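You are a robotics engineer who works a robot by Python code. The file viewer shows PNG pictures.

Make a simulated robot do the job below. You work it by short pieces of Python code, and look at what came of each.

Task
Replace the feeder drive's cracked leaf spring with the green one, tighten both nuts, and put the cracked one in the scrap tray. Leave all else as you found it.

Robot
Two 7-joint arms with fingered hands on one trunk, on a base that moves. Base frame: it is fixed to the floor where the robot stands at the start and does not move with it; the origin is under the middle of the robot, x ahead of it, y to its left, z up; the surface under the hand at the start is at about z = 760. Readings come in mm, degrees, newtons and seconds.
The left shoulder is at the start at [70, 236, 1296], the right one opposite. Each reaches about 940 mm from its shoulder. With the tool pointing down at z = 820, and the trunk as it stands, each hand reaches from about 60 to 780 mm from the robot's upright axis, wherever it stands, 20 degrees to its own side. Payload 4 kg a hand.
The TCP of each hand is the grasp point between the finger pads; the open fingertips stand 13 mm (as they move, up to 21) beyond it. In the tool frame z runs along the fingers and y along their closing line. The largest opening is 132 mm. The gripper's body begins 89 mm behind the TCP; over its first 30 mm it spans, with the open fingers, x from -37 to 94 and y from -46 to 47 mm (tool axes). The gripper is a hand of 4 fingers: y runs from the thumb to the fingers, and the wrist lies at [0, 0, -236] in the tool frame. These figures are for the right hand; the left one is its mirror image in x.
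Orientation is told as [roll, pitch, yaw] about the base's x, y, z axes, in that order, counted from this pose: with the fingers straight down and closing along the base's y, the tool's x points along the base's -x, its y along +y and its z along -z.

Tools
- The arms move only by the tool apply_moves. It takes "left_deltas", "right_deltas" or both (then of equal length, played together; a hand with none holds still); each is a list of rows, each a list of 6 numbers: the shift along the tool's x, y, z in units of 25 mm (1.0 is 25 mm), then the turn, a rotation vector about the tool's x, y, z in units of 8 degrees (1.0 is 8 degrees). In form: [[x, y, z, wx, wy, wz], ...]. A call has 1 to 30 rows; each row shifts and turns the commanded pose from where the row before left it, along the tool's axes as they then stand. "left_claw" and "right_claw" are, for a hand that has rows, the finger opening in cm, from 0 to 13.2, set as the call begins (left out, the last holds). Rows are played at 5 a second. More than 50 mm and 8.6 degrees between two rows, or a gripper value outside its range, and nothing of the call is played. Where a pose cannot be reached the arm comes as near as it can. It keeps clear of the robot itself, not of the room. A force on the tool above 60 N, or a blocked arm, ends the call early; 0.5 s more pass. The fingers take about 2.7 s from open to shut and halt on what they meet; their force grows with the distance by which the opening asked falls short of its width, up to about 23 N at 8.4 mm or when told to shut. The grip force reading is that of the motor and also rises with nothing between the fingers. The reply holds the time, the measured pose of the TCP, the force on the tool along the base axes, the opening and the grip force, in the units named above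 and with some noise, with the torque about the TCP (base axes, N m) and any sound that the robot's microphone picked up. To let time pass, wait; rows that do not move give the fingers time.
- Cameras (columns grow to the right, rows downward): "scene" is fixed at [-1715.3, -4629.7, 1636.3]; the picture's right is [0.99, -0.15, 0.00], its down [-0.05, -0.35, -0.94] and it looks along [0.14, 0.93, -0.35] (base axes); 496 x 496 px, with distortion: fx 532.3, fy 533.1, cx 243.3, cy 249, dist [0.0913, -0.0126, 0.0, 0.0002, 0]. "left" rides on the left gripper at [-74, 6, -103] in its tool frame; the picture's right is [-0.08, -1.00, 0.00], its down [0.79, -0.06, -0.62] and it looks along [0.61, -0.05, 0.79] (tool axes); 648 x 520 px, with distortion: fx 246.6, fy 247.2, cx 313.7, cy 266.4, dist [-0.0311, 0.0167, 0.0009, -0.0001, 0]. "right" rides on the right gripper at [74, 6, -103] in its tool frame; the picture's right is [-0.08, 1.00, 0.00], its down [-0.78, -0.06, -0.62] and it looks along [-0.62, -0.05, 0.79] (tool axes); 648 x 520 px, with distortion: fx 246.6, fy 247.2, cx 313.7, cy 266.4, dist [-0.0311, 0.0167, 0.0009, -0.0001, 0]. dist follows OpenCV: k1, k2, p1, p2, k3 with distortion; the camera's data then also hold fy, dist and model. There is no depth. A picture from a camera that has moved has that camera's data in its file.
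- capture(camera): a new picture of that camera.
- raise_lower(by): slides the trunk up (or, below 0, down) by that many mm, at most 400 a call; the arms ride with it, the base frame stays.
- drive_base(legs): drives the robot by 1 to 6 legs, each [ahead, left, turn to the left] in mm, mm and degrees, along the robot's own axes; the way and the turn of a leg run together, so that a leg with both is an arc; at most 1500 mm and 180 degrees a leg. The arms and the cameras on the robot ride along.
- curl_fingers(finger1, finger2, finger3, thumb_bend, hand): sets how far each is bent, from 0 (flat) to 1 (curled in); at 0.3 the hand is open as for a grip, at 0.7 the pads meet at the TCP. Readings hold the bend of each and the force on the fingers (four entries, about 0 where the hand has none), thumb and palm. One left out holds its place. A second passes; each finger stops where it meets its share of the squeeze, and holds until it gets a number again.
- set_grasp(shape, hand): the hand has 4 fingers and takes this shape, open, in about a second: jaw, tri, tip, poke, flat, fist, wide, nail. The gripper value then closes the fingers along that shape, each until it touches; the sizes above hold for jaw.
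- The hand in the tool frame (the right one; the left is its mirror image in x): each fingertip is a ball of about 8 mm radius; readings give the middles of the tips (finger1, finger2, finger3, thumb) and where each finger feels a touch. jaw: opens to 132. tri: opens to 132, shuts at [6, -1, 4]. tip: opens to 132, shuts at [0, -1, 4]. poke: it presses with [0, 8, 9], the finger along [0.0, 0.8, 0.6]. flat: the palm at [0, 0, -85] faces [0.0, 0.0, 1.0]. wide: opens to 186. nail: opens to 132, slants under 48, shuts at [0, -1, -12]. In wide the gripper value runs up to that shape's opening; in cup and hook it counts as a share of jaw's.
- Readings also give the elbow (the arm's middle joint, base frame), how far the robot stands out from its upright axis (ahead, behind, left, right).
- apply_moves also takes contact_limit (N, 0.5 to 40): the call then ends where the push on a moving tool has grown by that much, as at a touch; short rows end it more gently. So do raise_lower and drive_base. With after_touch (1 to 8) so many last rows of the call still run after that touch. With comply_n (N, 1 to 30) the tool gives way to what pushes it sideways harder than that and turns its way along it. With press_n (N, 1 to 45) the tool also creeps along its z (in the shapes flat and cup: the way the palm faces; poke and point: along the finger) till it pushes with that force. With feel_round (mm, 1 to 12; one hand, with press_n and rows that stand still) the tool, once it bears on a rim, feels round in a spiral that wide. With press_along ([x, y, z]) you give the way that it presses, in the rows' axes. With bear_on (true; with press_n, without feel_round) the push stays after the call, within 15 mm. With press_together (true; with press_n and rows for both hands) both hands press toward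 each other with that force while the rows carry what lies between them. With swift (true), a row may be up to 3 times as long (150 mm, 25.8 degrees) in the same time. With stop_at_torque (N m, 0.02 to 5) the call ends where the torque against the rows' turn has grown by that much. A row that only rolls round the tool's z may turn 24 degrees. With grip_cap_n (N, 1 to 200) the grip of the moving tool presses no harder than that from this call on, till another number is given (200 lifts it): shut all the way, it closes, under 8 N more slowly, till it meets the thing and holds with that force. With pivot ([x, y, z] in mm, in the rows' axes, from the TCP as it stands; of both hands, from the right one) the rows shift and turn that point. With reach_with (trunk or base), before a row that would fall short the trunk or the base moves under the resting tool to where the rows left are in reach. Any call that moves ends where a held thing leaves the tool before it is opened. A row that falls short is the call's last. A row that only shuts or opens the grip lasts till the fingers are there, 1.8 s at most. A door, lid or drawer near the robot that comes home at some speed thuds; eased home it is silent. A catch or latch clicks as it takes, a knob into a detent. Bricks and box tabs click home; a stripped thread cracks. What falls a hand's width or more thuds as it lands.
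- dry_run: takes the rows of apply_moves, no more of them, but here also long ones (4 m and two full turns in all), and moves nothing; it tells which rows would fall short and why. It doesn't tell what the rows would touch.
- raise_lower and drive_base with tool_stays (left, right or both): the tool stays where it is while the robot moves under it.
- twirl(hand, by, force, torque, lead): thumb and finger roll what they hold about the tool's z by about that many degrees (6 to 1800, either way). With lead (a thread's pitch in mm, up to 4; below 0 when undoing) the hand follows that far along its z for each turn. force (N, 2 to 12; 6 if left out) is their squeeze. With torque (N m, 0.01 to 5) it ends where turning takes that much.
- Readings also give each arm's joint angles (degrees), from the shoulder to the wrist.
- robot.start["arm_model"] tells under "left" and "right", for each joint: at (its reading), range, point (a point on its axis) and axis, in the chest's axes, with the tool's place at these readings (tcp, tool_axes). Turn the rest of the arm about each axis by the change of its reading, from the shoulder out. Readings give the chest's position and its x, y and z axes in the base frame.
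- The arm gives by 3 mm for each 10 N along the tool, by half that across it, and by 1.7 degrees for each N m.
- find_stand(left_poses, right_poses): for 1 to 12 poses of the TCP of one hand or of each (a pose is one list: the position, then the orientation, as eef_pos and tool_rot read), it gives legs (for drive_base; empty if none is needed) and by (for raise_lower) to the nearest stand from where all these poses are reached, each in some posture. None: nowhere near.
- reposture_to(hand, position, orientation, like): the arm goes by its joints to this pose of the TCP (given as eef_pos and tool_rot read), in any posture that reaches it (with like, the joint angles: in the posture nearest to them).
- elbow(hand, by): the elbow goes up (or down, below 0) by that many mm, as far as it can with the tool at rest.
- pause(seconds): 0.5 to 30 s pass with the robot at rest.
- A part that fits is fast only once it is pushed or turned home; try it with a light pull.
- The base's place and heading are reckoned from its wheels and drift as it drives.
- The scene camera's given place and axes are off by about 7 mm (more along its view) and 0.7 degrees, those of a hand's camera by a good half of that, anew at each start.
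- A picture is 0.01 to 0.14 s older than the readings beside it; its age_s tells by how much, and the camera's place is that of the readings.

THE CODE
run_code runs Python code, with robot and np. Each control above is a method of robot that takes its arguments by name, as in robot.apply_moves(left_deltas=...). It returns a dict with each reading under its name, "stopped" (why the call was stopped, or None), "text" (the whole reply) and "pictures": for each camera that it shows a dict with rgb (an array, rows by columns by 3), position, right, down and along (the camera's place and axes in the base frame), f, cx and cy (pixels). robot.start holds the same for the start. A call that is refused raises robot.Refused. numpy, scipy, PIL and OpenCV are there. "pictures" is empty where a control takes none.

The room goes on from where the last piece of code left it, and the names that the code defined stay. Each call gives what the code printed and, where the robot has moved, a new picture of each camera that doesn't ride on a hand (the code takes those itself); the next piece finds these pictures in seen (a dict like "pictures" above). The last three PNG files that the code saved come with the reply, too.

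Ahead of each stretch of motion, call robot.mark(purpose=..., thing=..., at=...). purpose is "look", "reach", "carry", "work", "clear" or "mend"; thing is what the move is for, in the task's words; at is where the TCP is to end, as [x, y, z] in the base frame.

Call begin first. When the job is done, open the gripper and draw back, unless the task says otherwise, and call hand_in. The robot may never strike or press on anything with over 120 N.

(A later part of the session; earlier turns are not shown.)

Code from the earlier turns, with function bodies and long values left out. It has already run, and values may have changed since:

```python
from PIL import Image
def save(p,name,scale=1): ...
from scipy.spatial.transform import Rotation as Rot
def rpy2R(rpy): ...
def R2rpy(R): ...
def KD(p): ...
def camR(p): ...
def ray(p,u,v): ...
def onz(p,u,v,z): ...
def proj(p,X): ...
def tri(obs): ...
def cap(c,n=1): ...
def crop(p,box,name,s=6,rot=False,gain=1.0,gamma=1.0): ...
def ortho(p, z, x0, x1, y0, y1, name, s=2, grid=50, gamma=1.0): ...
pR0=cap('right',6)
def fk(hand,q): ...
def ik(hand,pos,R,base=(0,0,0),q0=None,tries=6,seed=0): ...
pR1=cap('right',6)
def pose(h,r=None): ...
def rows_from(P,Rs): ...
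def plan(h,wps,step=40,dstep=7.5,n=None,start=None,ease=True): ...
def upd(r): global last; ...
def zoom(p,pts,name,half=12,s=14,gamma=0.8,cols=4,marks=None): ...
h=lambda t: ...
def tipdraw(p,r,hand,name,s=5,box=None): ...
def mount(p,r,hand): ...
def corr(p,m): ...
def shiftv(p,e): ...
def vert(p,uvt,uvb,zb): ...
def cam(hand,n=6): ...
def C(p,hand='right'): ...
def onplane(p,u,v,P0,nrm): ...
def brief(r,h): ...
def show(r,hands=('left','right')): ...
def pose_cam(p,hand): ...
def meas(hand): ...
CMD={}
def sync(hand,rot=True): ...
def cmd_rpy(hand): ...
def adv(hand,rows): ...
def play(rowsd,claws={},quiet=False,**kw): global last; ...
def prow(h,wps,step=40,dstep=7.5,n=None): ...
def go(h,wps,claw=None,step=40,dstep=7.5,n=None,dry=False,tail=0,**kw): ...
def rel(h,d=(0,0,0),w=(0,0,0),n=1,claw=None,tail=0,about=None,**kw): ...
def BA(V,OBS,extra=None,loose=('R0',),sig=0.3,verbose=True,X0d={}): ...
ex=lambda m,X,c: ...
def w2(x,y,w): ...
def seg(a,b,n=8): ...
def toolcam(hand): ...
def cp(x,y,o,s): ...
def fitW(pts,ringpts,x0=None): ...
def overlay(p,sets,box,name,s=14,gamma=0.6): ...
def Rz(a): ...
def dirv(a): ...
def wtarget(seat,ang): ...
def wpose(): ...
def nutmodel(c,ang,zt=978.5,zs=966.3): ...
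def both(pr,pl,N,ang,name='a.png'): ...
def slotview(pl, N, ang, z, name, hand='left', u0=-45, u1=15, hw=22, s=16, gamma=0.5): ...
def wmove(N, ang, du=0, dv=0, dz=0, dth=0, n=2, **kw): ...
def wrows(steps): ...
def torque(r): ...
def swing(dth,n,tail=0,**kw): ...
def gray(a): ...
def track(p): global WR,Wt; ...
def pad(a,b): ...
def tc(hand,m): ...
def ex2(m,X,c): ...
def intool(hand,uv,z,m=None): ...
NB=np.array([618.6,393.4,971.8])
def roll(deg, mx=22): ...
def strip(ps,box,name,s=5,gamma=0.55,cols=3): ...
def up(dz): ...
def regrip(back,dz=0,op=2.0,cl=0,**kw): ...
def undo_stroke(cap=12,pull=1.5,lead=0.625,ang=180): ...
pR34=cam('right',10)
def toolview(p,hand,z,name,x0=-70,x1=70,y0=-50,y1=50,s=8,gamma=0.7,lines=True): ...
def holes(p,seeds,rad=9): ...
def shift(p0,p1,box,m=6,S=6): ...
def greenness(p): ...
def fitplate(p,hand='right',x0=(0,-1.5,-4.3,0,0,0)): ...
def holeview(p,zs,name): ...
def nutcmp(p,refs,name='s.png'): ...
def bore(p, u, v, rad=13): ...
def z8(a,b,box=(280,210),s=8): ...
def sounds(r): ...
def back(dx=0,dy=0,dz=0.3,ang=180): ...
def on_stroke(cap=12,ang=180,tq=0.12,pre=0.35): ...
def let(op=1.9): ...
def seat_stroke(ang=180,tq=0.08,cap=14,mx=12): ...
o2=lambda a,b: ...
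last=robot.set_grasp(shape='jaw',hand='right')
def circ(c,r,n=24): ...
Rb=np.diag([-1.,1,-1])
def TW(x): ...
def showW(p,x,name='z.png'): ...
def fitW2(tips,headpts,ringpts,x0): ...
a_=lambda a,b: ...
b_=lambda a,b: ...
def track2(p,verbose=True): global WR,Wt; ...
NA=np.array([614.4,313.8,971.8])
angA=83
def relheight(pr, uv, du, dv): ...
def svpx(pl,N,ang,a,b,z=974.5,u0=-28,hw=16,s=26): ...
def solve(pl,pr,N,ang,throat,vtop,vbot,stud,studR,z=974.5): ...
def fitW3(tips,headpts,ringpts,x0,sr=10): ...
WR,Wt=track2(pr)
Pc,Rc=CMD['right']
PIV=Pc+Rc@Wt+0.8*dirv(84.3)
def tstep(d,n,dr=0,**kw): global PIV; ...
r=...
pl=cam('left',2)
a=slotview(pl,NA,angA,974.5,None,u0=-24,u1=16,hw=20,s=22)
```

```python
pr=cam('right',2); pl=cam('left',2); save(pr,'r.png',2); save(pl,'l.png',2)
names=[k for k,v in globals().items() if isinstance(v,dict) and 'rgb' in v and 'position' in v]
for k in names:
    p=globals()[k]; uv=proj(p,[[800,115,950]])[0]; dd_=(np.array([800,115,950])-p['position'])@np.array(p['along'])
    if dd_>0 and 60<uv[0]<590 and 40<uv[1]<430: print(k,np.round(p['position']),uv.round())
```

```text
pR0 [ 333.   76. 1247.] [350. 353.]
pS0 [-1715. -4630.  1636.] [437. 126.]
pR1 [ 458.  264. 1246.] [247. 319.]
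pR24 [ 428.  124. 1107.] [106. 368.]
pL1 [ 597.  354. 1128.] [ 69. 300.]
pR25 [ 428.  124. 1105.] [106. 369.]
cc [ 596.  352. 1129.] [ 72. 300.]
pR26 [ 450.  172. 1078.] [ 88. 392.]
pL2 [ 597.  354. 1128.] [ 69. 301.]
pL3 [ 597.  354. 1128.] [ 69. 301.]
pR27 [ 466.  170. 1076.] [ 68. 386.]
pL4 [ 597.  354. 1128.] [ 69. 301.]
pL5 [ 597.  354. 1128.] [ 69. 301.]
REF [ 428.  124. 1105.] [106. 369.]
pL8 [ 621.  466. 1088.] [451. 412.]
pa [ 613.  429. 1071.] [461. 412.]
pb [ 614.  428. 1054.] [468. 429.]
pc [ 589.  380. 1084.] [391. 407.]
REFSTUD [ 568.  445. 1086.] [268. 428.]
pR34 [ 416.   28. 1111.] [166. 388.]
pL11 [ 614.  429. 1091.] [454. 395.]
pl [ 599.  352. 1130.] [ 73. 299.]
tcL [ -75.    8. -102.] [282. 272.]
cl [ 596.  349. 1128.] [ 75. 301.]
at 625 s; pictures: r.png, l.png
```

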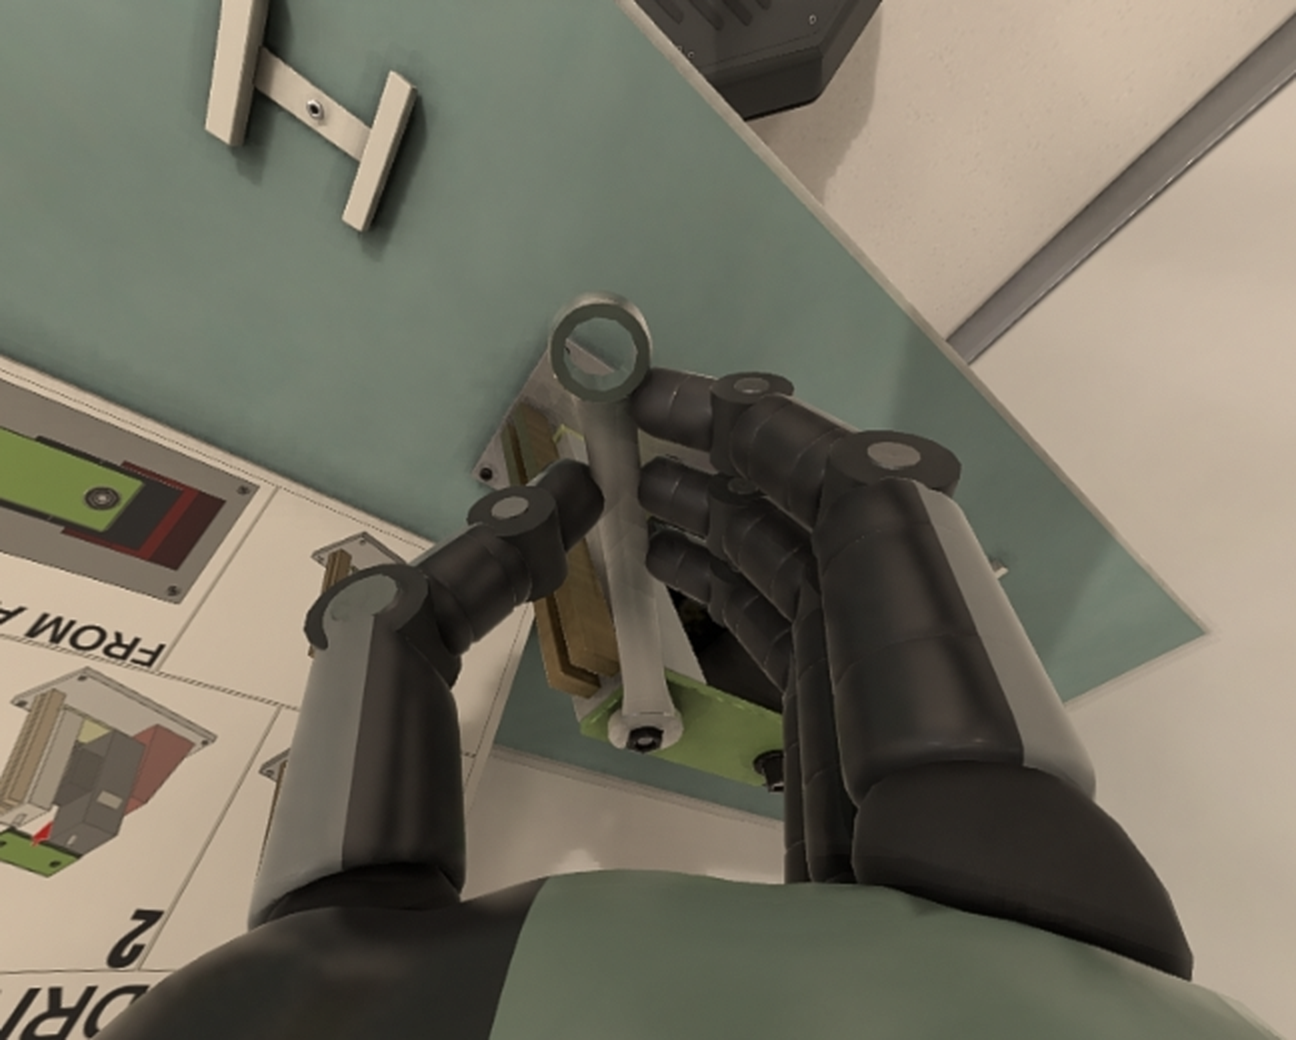

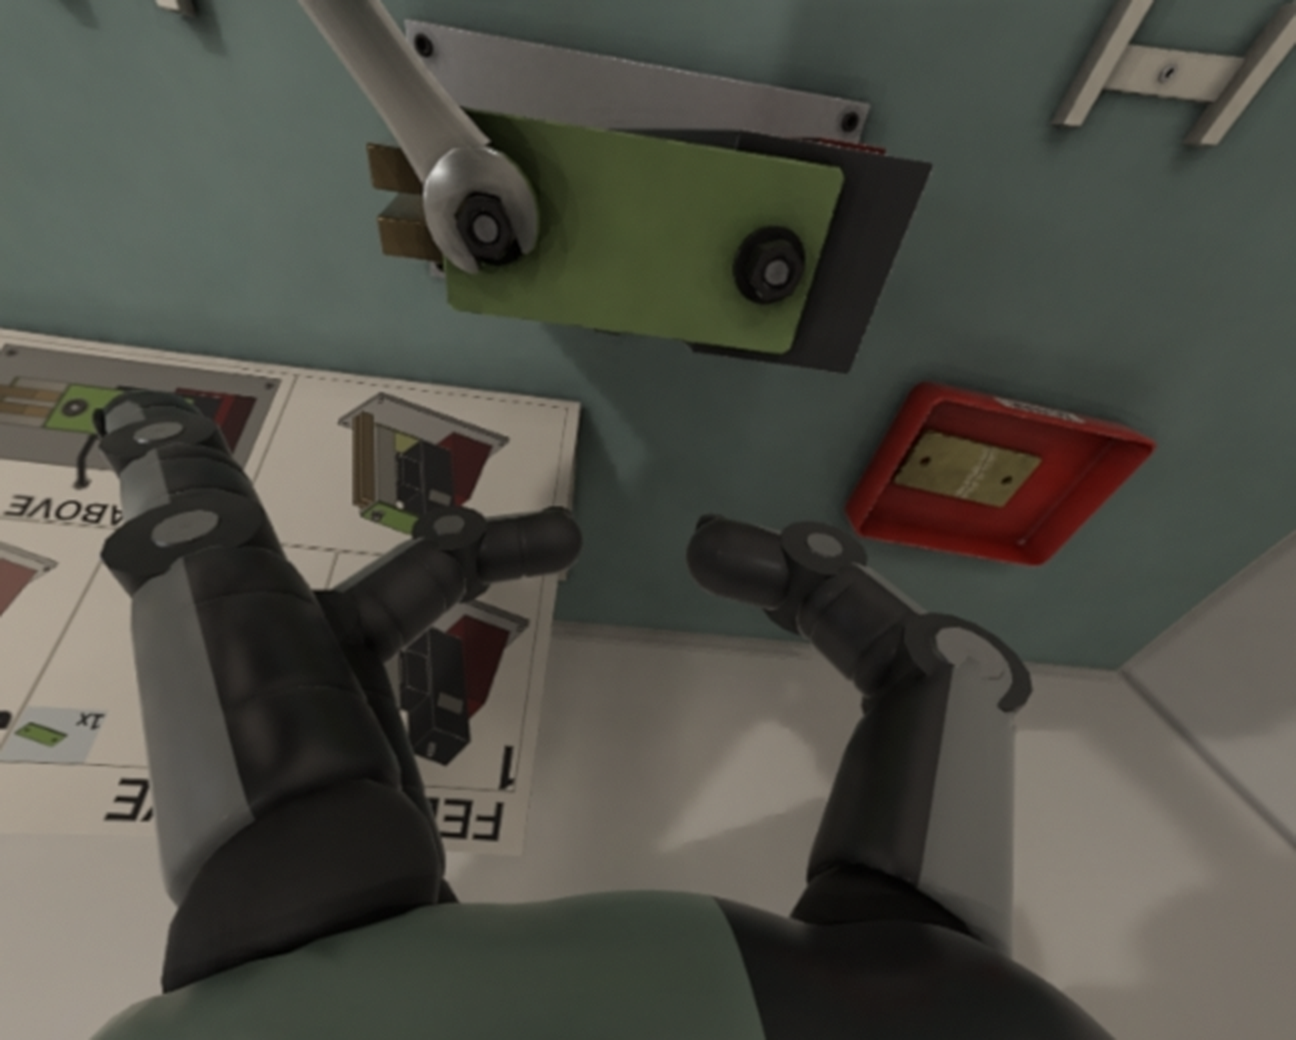

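```python
crop(pR1,(60,170,380,480),'a.png',4,rot=True); crop(pR0,(180,230,480,470),'b.png',4,rot=True); crop(pR34,(0,230,330,520),'c.png',4,rot=True)
```

```text
at 625 s; pictures: a.png, b.png, c.png
```

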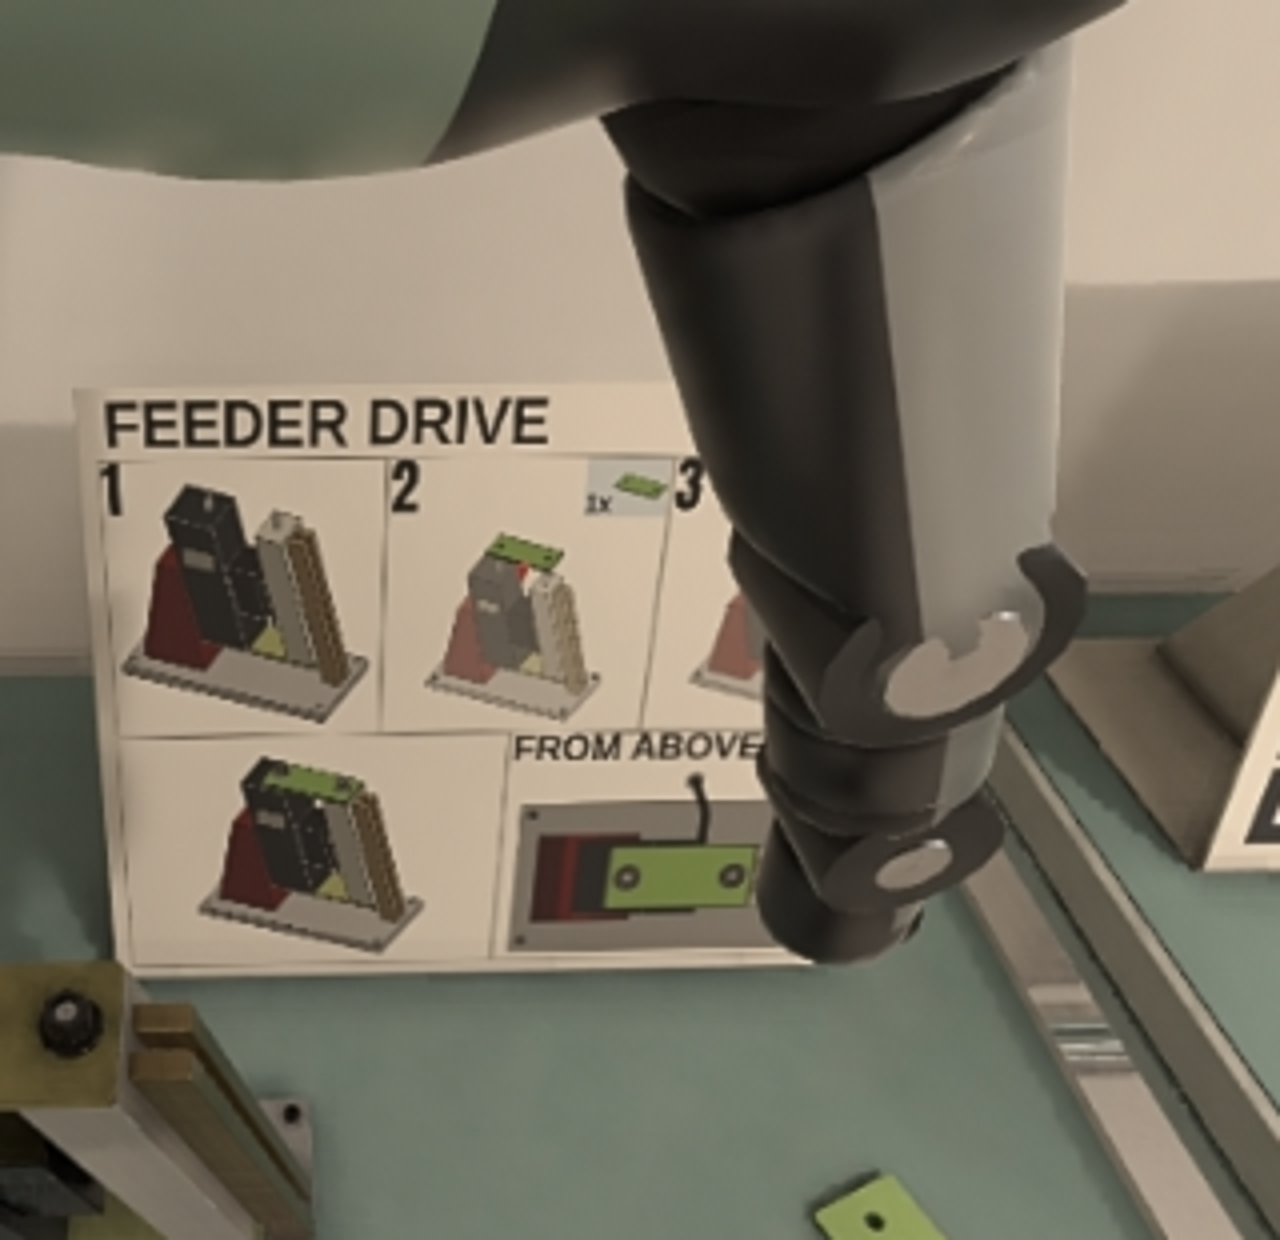

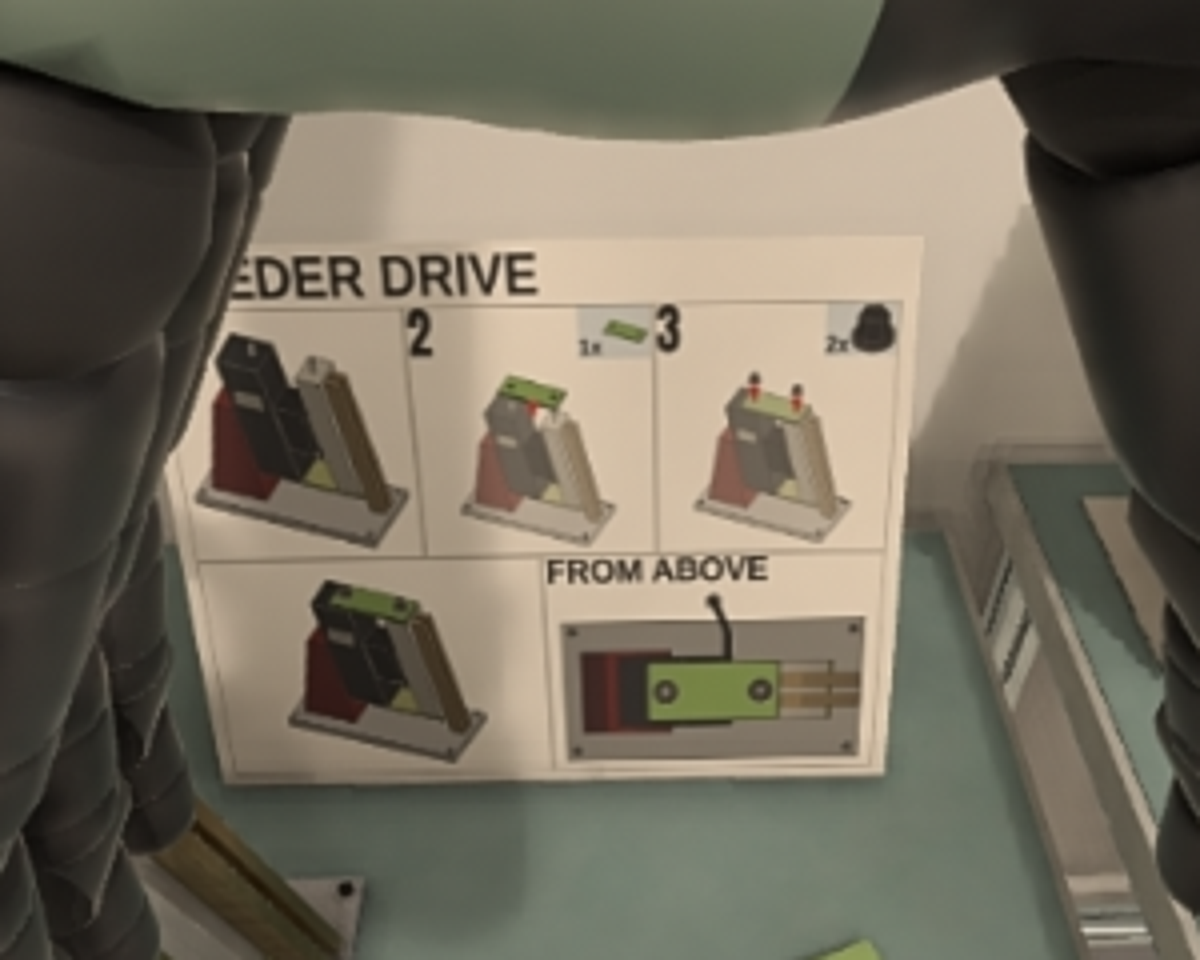

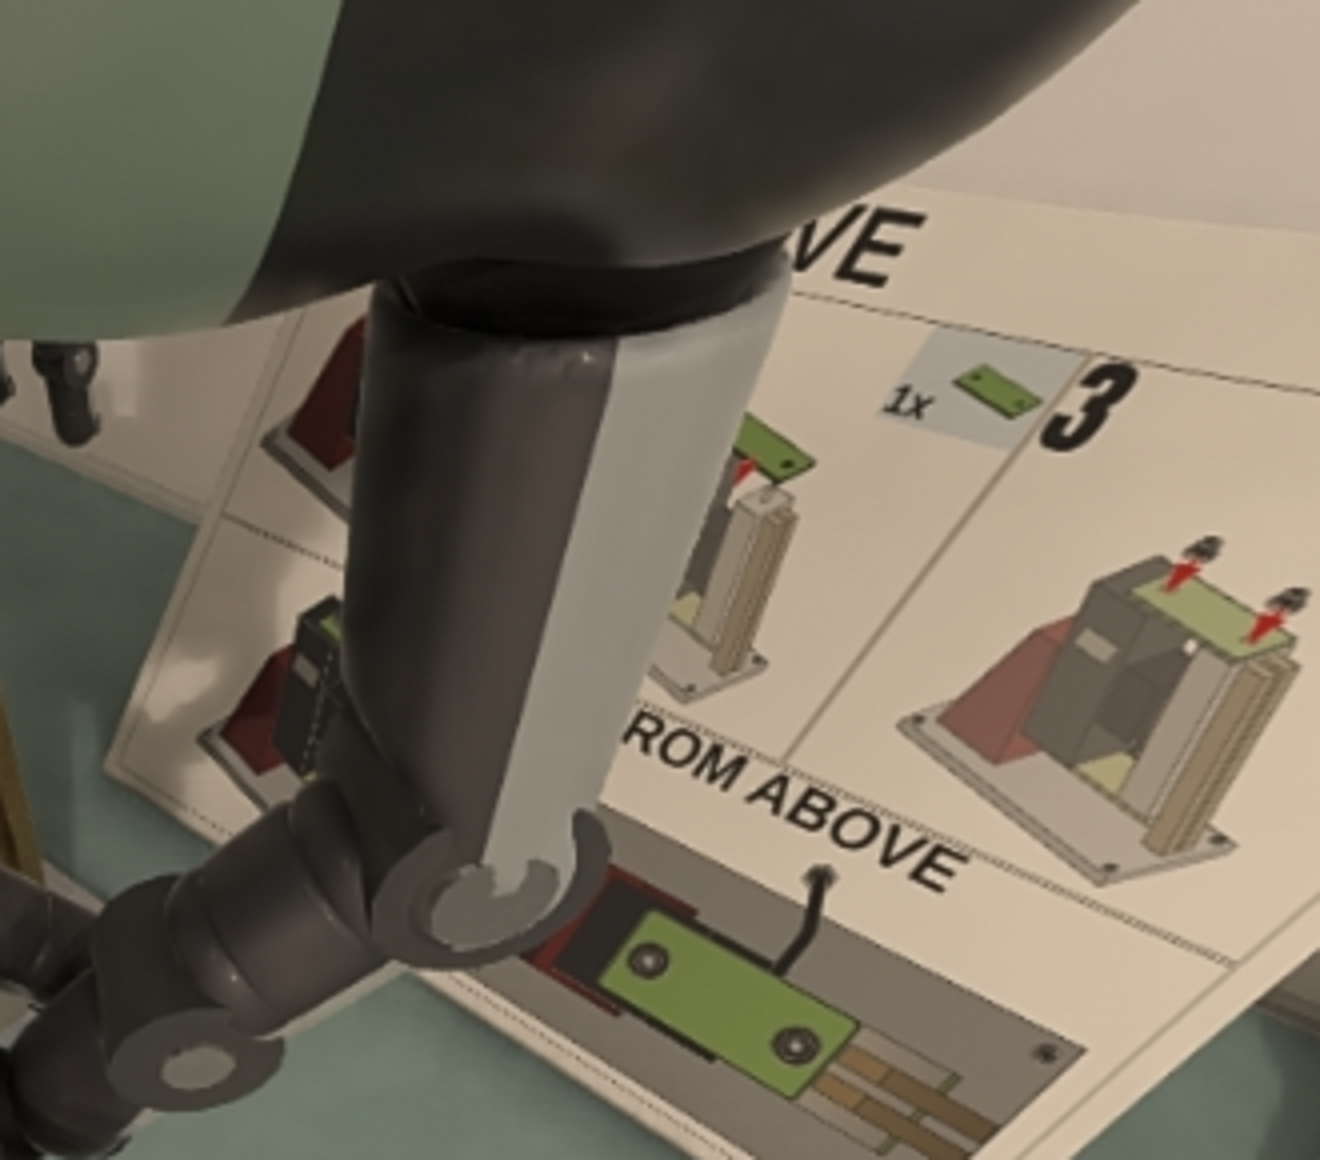

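```python
for i in range(2):
    r,pr=tstep(-10,3,dr=0.3)
    if abs(torque(r)[0])>0.8 or r['stopped'] or sounds(r): break
pl=cam('left',2); a=slotview(pl,NA,angA,974.5,None,u0=-24,u1=16,hw=20,s=22); Image.fromarray(a).save('v.png'); print(r['right_joint angles'])
for an in (45,10,0,-5,-10,-20,-30):
    Pt,et=wtarget(NB,an); print(an,Pt.round(0),ik('right',Pt,rpy2R(et),base=(126,187,0),q0=r['right_joint angles'],tries=2))
```

```text
t 626.1 hand yaw 27.6 in hand -14.6 [-114.9   -2.     5.8] torque,radial,vert (0.43, 1.0, -0.1) Mz -0.01 ff [6.6, 7.2, 6.2, 0.2, 24.0, 0.1] None []
t 627.2 hand yaw 17.7 in hand -14.7 [-114.8   -2.2    6.1] torque,radial,vert (0.56, 1.4, -0.6) Mz -0.04 ff [6.8, 7.0, 5.6, 0.1, 24.0, 0.1] None []
[103.3, -1.2, -103.9, 107.4, -68.9, 7.7, 91.1]
45 [559. 295. 976.] (np.float64(0.0), array([ 108.,   -6., -112.,   93.,  -62.,   19.,   39.]))
10 [513. 347. 976.] (np.float64(0.0), array([ 107.,  -12., -108.,   94.,  -63.,   15.,   82.]))
0 [507. 366. 976.] (np.float64(0.0), array([ 106.,  -15., -107.,   92.,  -65.,   14.,   93.]))
-5 [505. 376. 976.] (np.float64(0.0), array([ 106.,  -17., -106.,   90.,  -65.,   14.,   98.]))
-10 [504. 386. 976.] (np.float64(0.0), array([ 105.,  -18., -106.,   88.,  -66.,   14.,  102.]))
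-20 [504. 406. 976.] (np.float64(0.0), array([ 104.,  -22., -105.,   83.,  -68.,   13.,  111.]))
-30 [508. 425. 976.] (np.float64(4.3), array([ 91., -23., -92.,  74., -84.,  -1., 112.]))
at 627 s; pictures: scene, v.png
```

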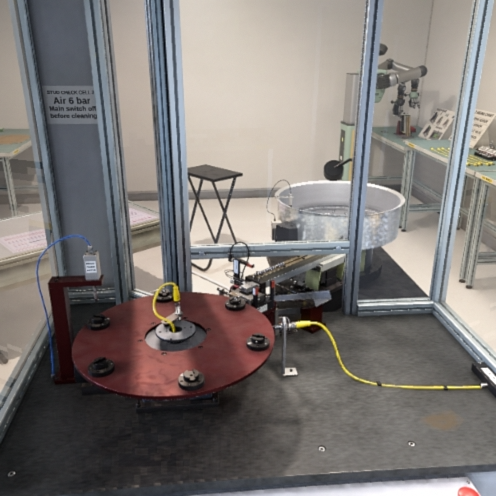

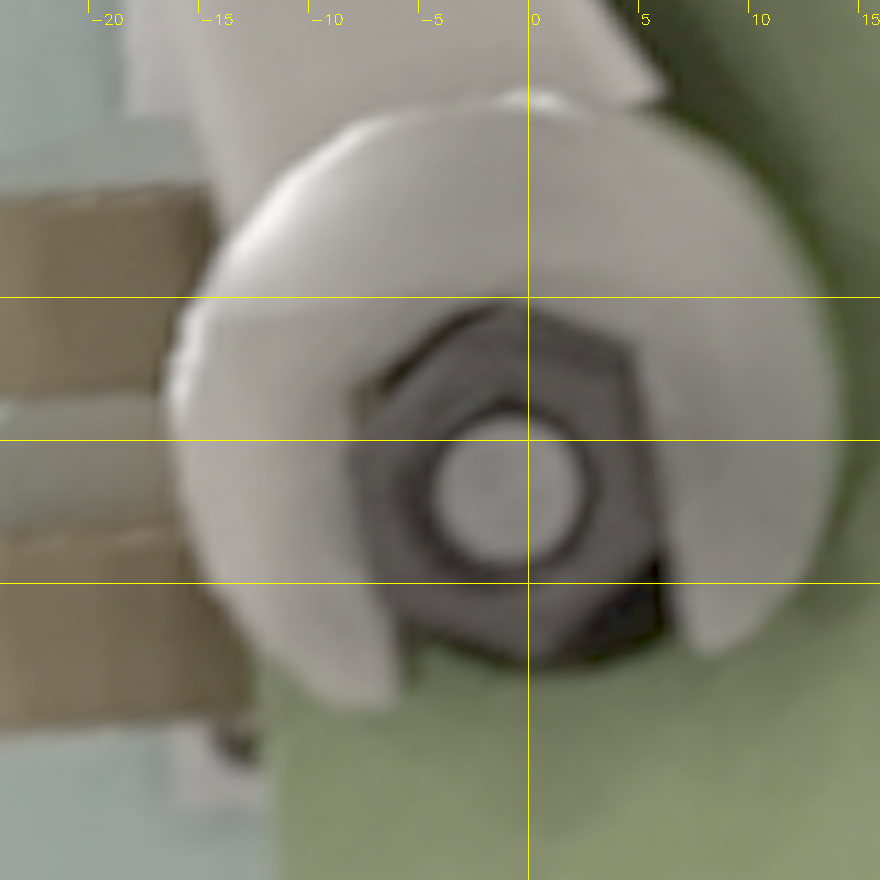

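```python
q=r['right_joint angles']; print(r['trunk travel left (down, up)'],r['chest position'],r['robot x, y, heading'])
for b in [(126,187,0),(126,187,-100),(126,187,-200),(126,187,100),(126,237,0),(126,267,0),(86,187,0)]:
    out=[]
    for an in (45,-25,-38):
        Pt,et=wtarget(NB,an); e_,qq=ik('right',Pt,rpy2R(et),base=b,q0=q,tries=2); out.append((float(e_),int(qq[1]),int(qq[4])))
    print(b,out)
print(last['stands out'])
```

```text
[-775.0, 165.0] [132.8, 187.9, 1296.6] [126.1, 189.0, 0.2]
(126, 187, 0) [(0.0, -6, -62), (0.0, -23, -75), (13.3, -23, -82)]
(126, 187, -100) [(0.0, -4, -60), (0.0, -22, -64), (11.1, -23, -75)]
(126, 187, -200) [(0.0, -4, -60), (0.0, -21, -60), (8.6, -23, -60)]
(126, 187, 100) [(0.0, -7, -64), (0.0, -23, -80), (13.7, -23, -83)]
(126, 237, 0) [(0.0, 2, -61), (0.0, -16, -66), (0.0, -20, -68)]
(126, 267, 0) [(0.0, 7, -61), (0.0, -11, -64), (0.0, -15, -66)]
(86, 187, 0) [(0.0, -7, -63), (0.0, -23, -78), (14.4, -23, -81)]
[597.0, 288.0, 464.0, 296.0]
at 627 s; pictures: none, as the robot has not moved
```

```python
robot.mark(purpose='clear',thing='near nut',at=[490,280,990])
r=rel('right',(0,0,0),(0,0,3.5),n=1,about=PIV,quiet=True)
sl=cmd_rpy('right')[2]-15; print(sl)
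r=rel('right',-18*dirv(sl-0.5),n=3,quiet=True); print(r['stopped'],r['right_contact_force'])
r=rel('right',-6*dirv(sl)+[0,0,12],n=2,quiet=True); print(r['stopped'],r['right_contact_force'])
pl=cam('left',2); pr=cam('right',2); WR,Wt=track2(pr)
a=slotview(pl,NA,angA,977.3,None,u0=-30,u1=30,hw=40,s=12); Image.fromarray(a).save('v.png')
```

```text
5.8039366592320505
None [-1.2, 0.3, -1.1]
None [1.0, 0.3, -0.1]
track 0.84 (2.67, -4.0) [ 1.84 -1.23] [-114.7   -1.     9.9]
at 630 s; pictures: scene, v.png
```

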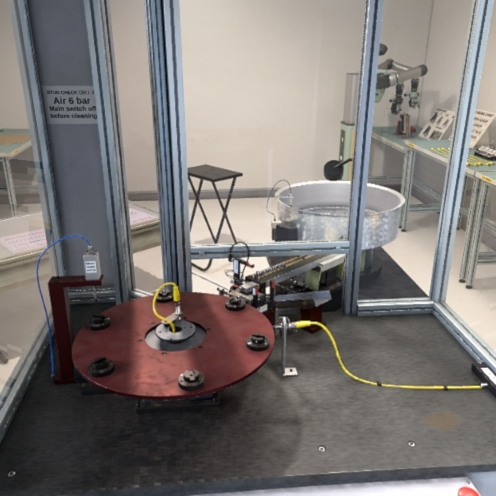

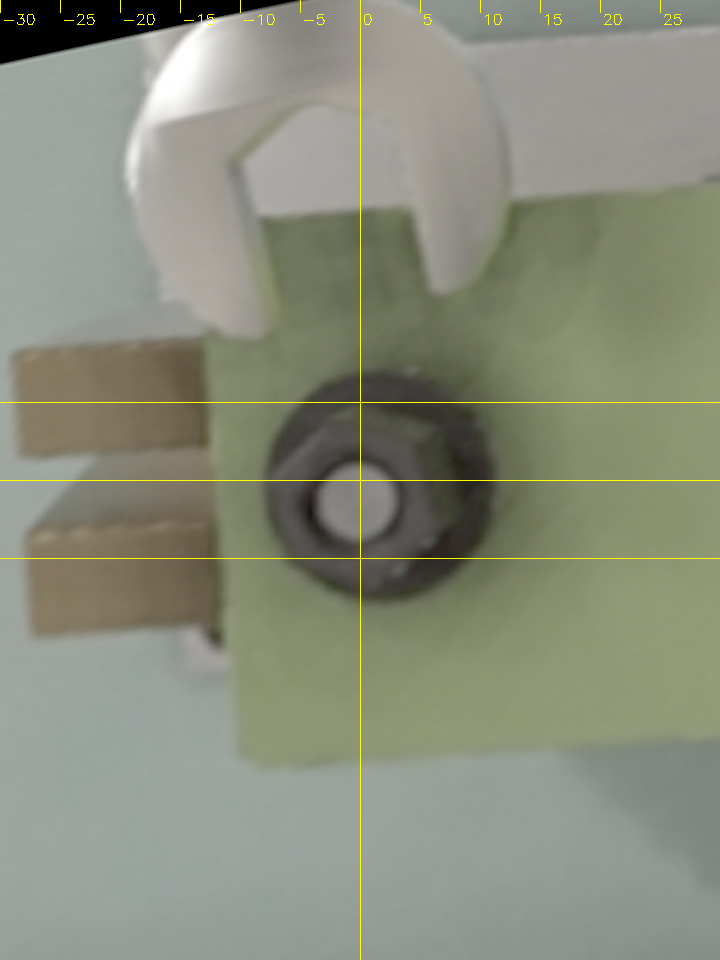

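```python
robot.mark(purpose='carry',thing='wrench',at=[543,278,980])
r=robot.drive_base(legs=[[0,80,0]]); last=r; show(r); print(r['robot x, y, heading'])
sync('left'); sync('right')
pl=cam('left',3); pr=cam('right',2); WR,Wt=track2(pr)
angB=45
a=slotview(pl,NB,angB,977.3,None,u0=-28,u1=12,hw=16,s=26); Image.fromarray(a).save('v.png'); showW(pr,np.r_[Wt,Rot.from_matrix(Rb@WR).as_euler('xyz',degrees=True)])
```

```text
t 631.5 stopped: None
  left [670.8, 438.4, 1024.2] [0.0, -0.2, 179.8] F [-0.5, -0.9, 0.0] M [0.02, 0.01, 0.0] gap 24.9 grip 0.0
  right [481.4, 355.1, 989.6] [3.9, -0.4, 21.3] F [0.1, 0.9, -0.5] M [0.0, 0.02, 0.02] gap 9.2 grip 23.1
[125.4, 264.7, 0.2]
track 0.83 (2.67, -4.0) [ 1.84 -1.23] [-114.7   -1.     9.9]
at 631 s; pictures: scene, v.png, z.png
```

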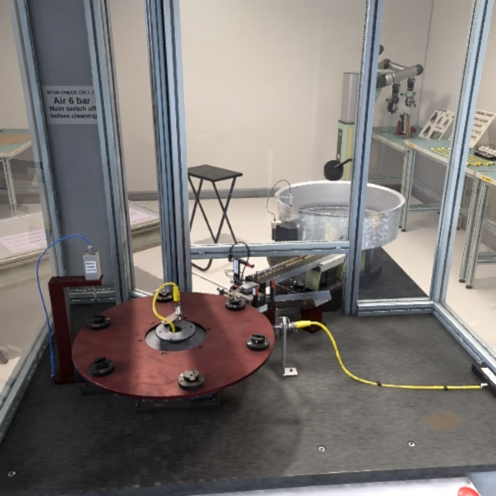

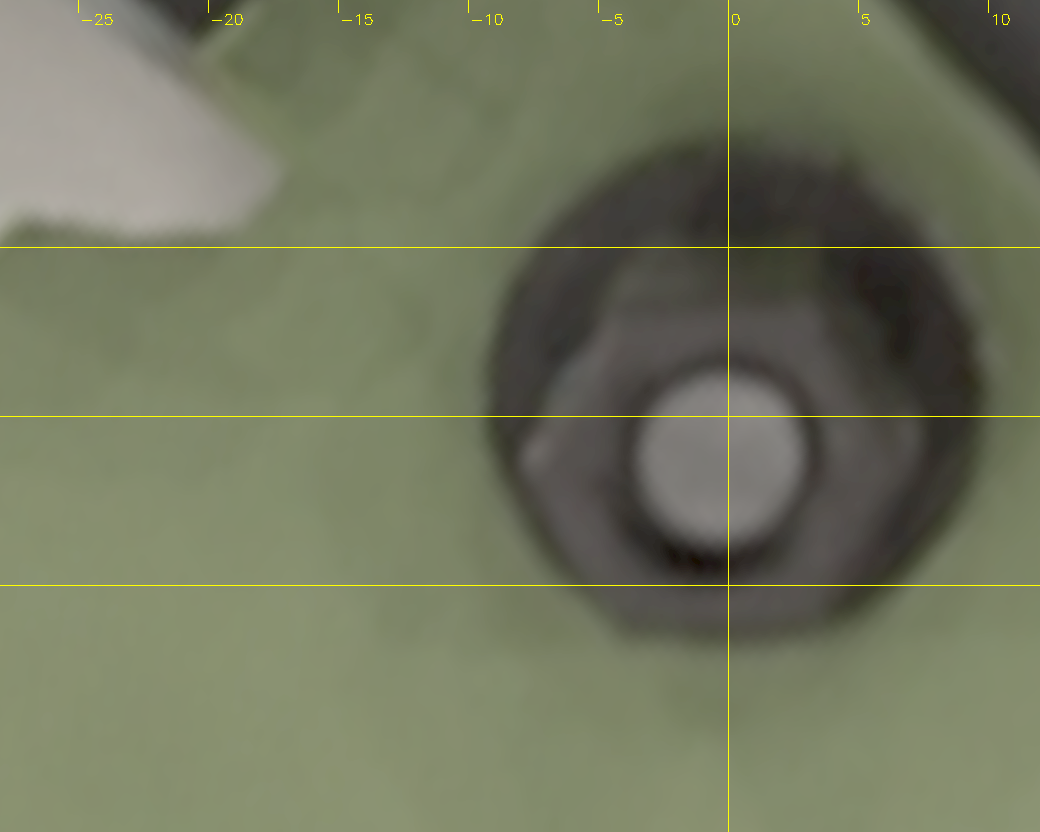

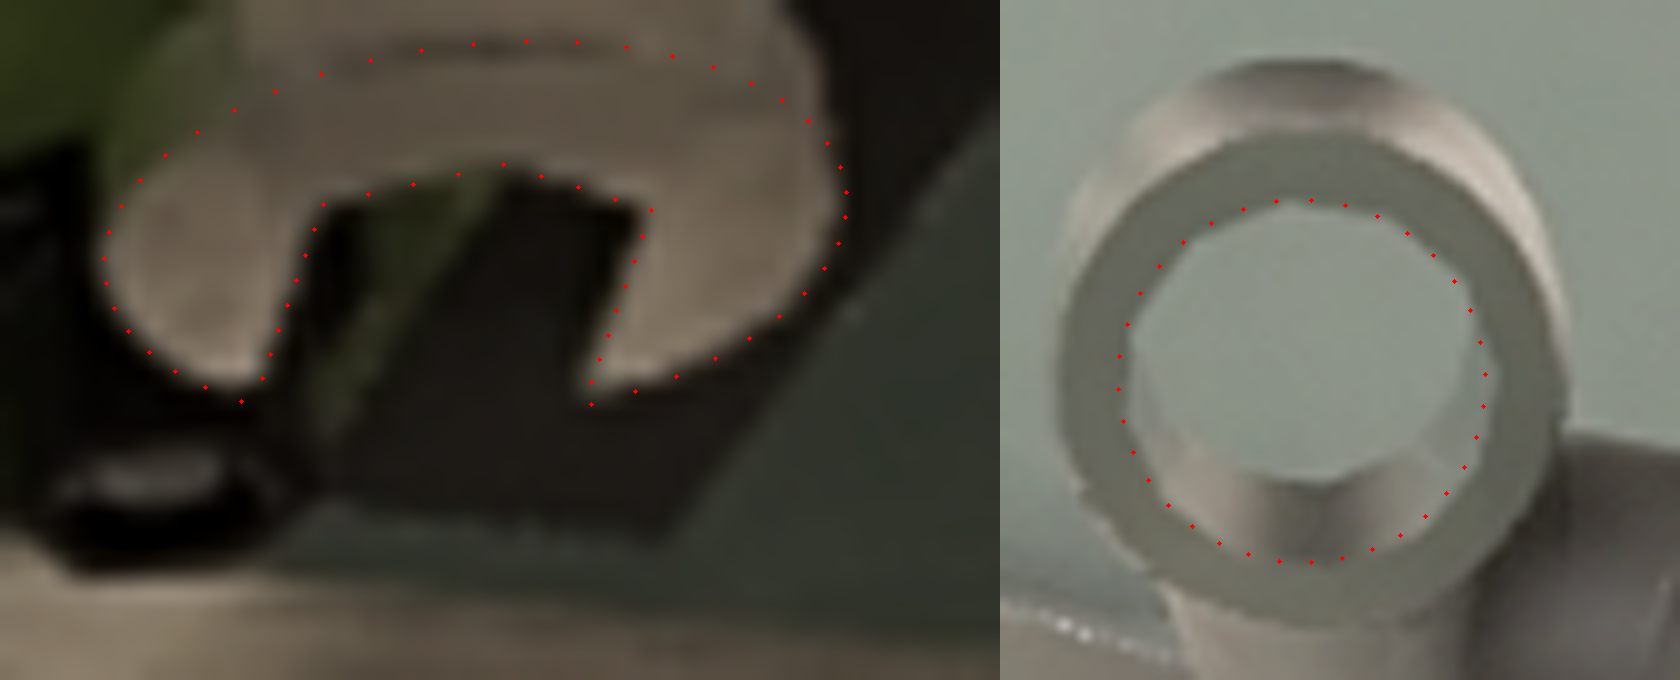

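```python
angB=45.7; WR0,Wt0=WR.copy(),Wt.copy(); WREF=pr; HB=(302,348,346,368)
Pt,et=wtarget(NB+[-0.5,-0.6,0.5]-19.5*dirv(angB),angB); print(Pt,et)
Pm,em=wtarget(NB+[-0.5,-0.6,8]-24*dirv(angB-10),angB-12)
r=go('right',[(Pm,em),(Pt,et)],step=18,dstep=7,tail=2)
pr=cam('right',2); pl=cam('left',3); WR,Wt=track2(pr)
a=slotview(pl,NB,angB,974.5,None,u0=-28,u1=12,hw=16,s=26); Image.fromarray(a).save('v.png'); showW(pr,np.r_[Wt,Rot.from_matrix(Rb@WR).as_euler('xyz',degrees=True)])
```

```text
[546.1190153  279.67015458 976.83582951] [ 3.90735881 -2.68838286 59.70755685]
t 634.0 stopped: None
  right [544.4, 279.3, 974.9] [3.8, -2.8, 59.5] F [0.1, 0.2, -1.1] M [-0.04, -0.01, -0.05] gap 9.1 grip 23.3
  > left_mean force: [0.1, -0.24, 0.16]
  > right_mean force: [-0.01, 0.03, -0.88]
  cmd right [546.1 279.7 976.8] [ 3.9 -2.7 59.7]
track 0.85 (0.17, -1.0) [ 0.47 -0.1 ] [-114.7   -0.9   10.8]
at 634 s; pictures: scene, v.png, z.png
```

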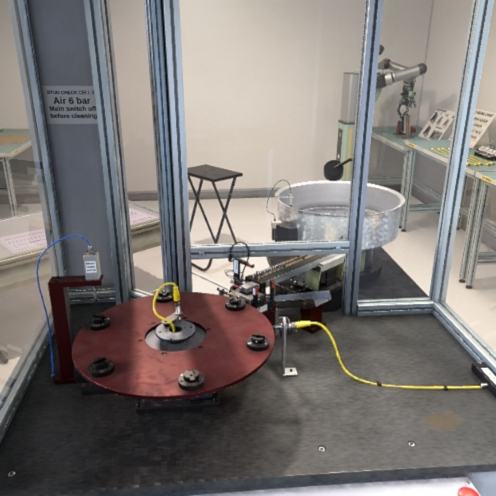

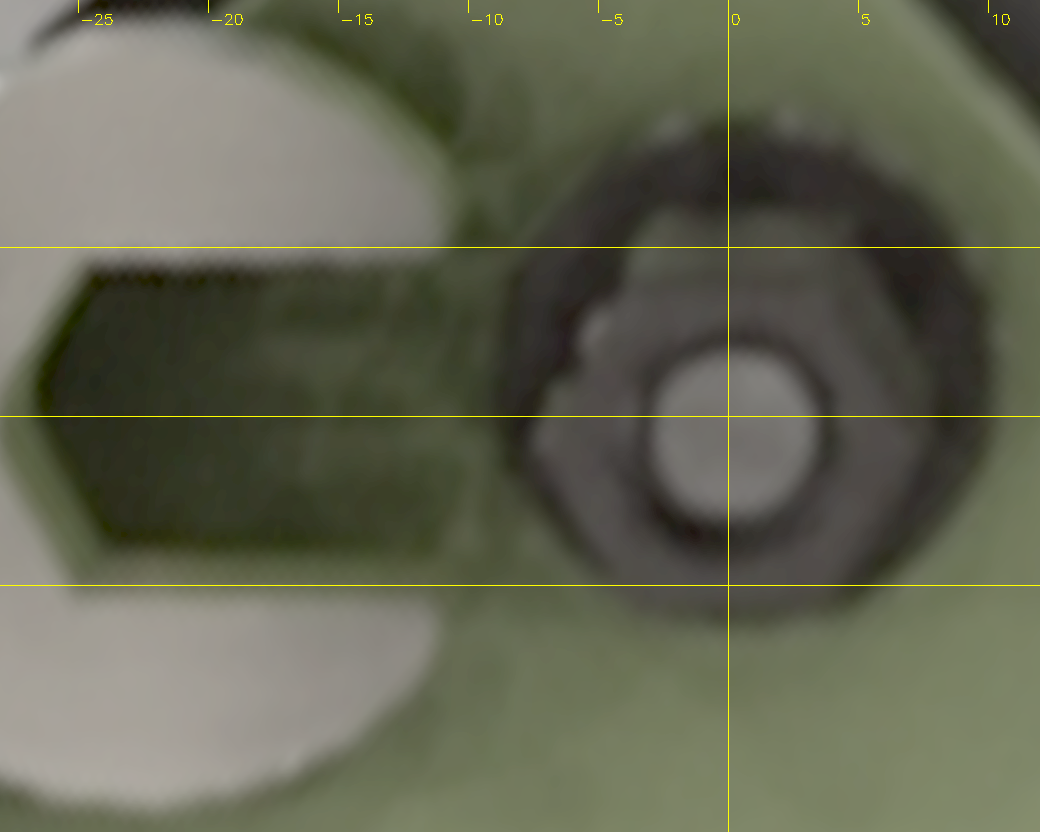

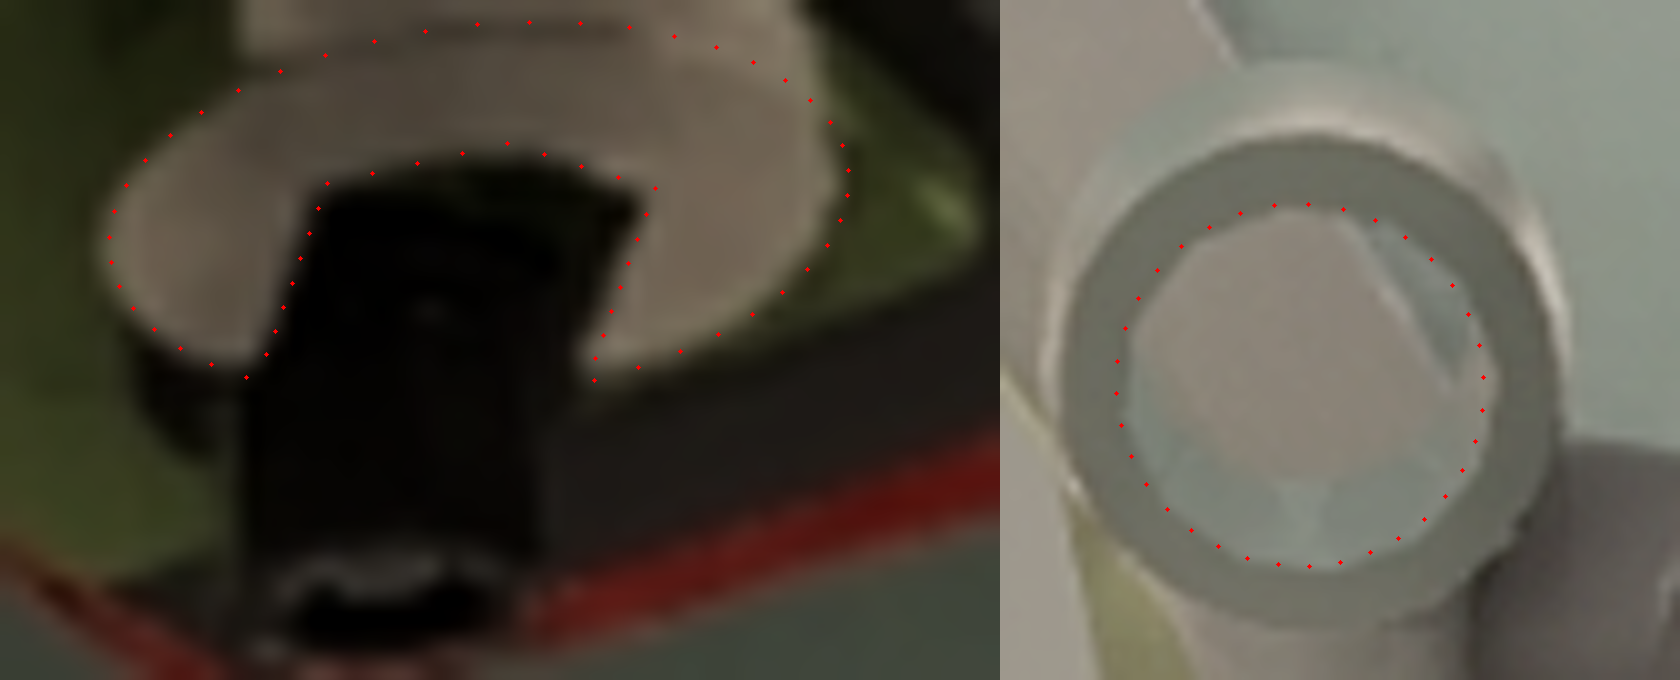

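```python
du,dv,dz=solve(pl,pr,NB,angB,-3,258,606,(735,435),a_(385,566))
Rw,Pw=wpose(); print(Pw.round(1),Rot.from_matrix(Rw).as_euler('xyz',degrees=True).round(1)); print(C(pl,'left')['position'])
```

```text
du 21.39 dv 0.77 (right cam -0.56) stud top over mid plane 5.96 width 13.58
[603.2 378.6 970.5] [-0.2  0.3 45.6]
[ 595.51320809  428.77683267 1126.09177115]
at 634 s; pictures: none, as the robot has not moved
```

```python
robot.mark(purpose='work',thing='far nut',at=[560,295,977])
r=rel('right',5.8*dirv(angB)+0.75*dirv(angB+90)+[0,0,2.6],n=2,tail=2)
pr=cam('right',2); pl=cam('left',2); WR,Wt=track2(pr)
a=slotview(pl,NB,angB,974.5,None,u0=-28,u1=12,hw=16,s=26); Image.fromarray(a).save('v.png'); showW(pr,np.r_[Wt,Rot.from_matrix(Rb@WR).as_euler('xyz',degrees=True)])
```

```text
t 634.9 stopped: None
  right [549.8, 284.8, 977.5] [3.9, -2.8, 59.5] F [0.0, 0.6, -0.3] M [-0.02, 0.03, 0.03] gap 8.7 grip 23.2
  > left_mean force: [-0.34, 0.1, 0.28]
  > right_mean force: [0.8, -0.06, -0.35]
  cmd right [549.6 284.3 979.4] [ 3.9 -2.7 59.7]
track 0.83 (0.0, 0.5) [-0.24  0.01] [-114.8   -1.1    9.4]
at 635 s; pictures: scene, v.png, z.png
```

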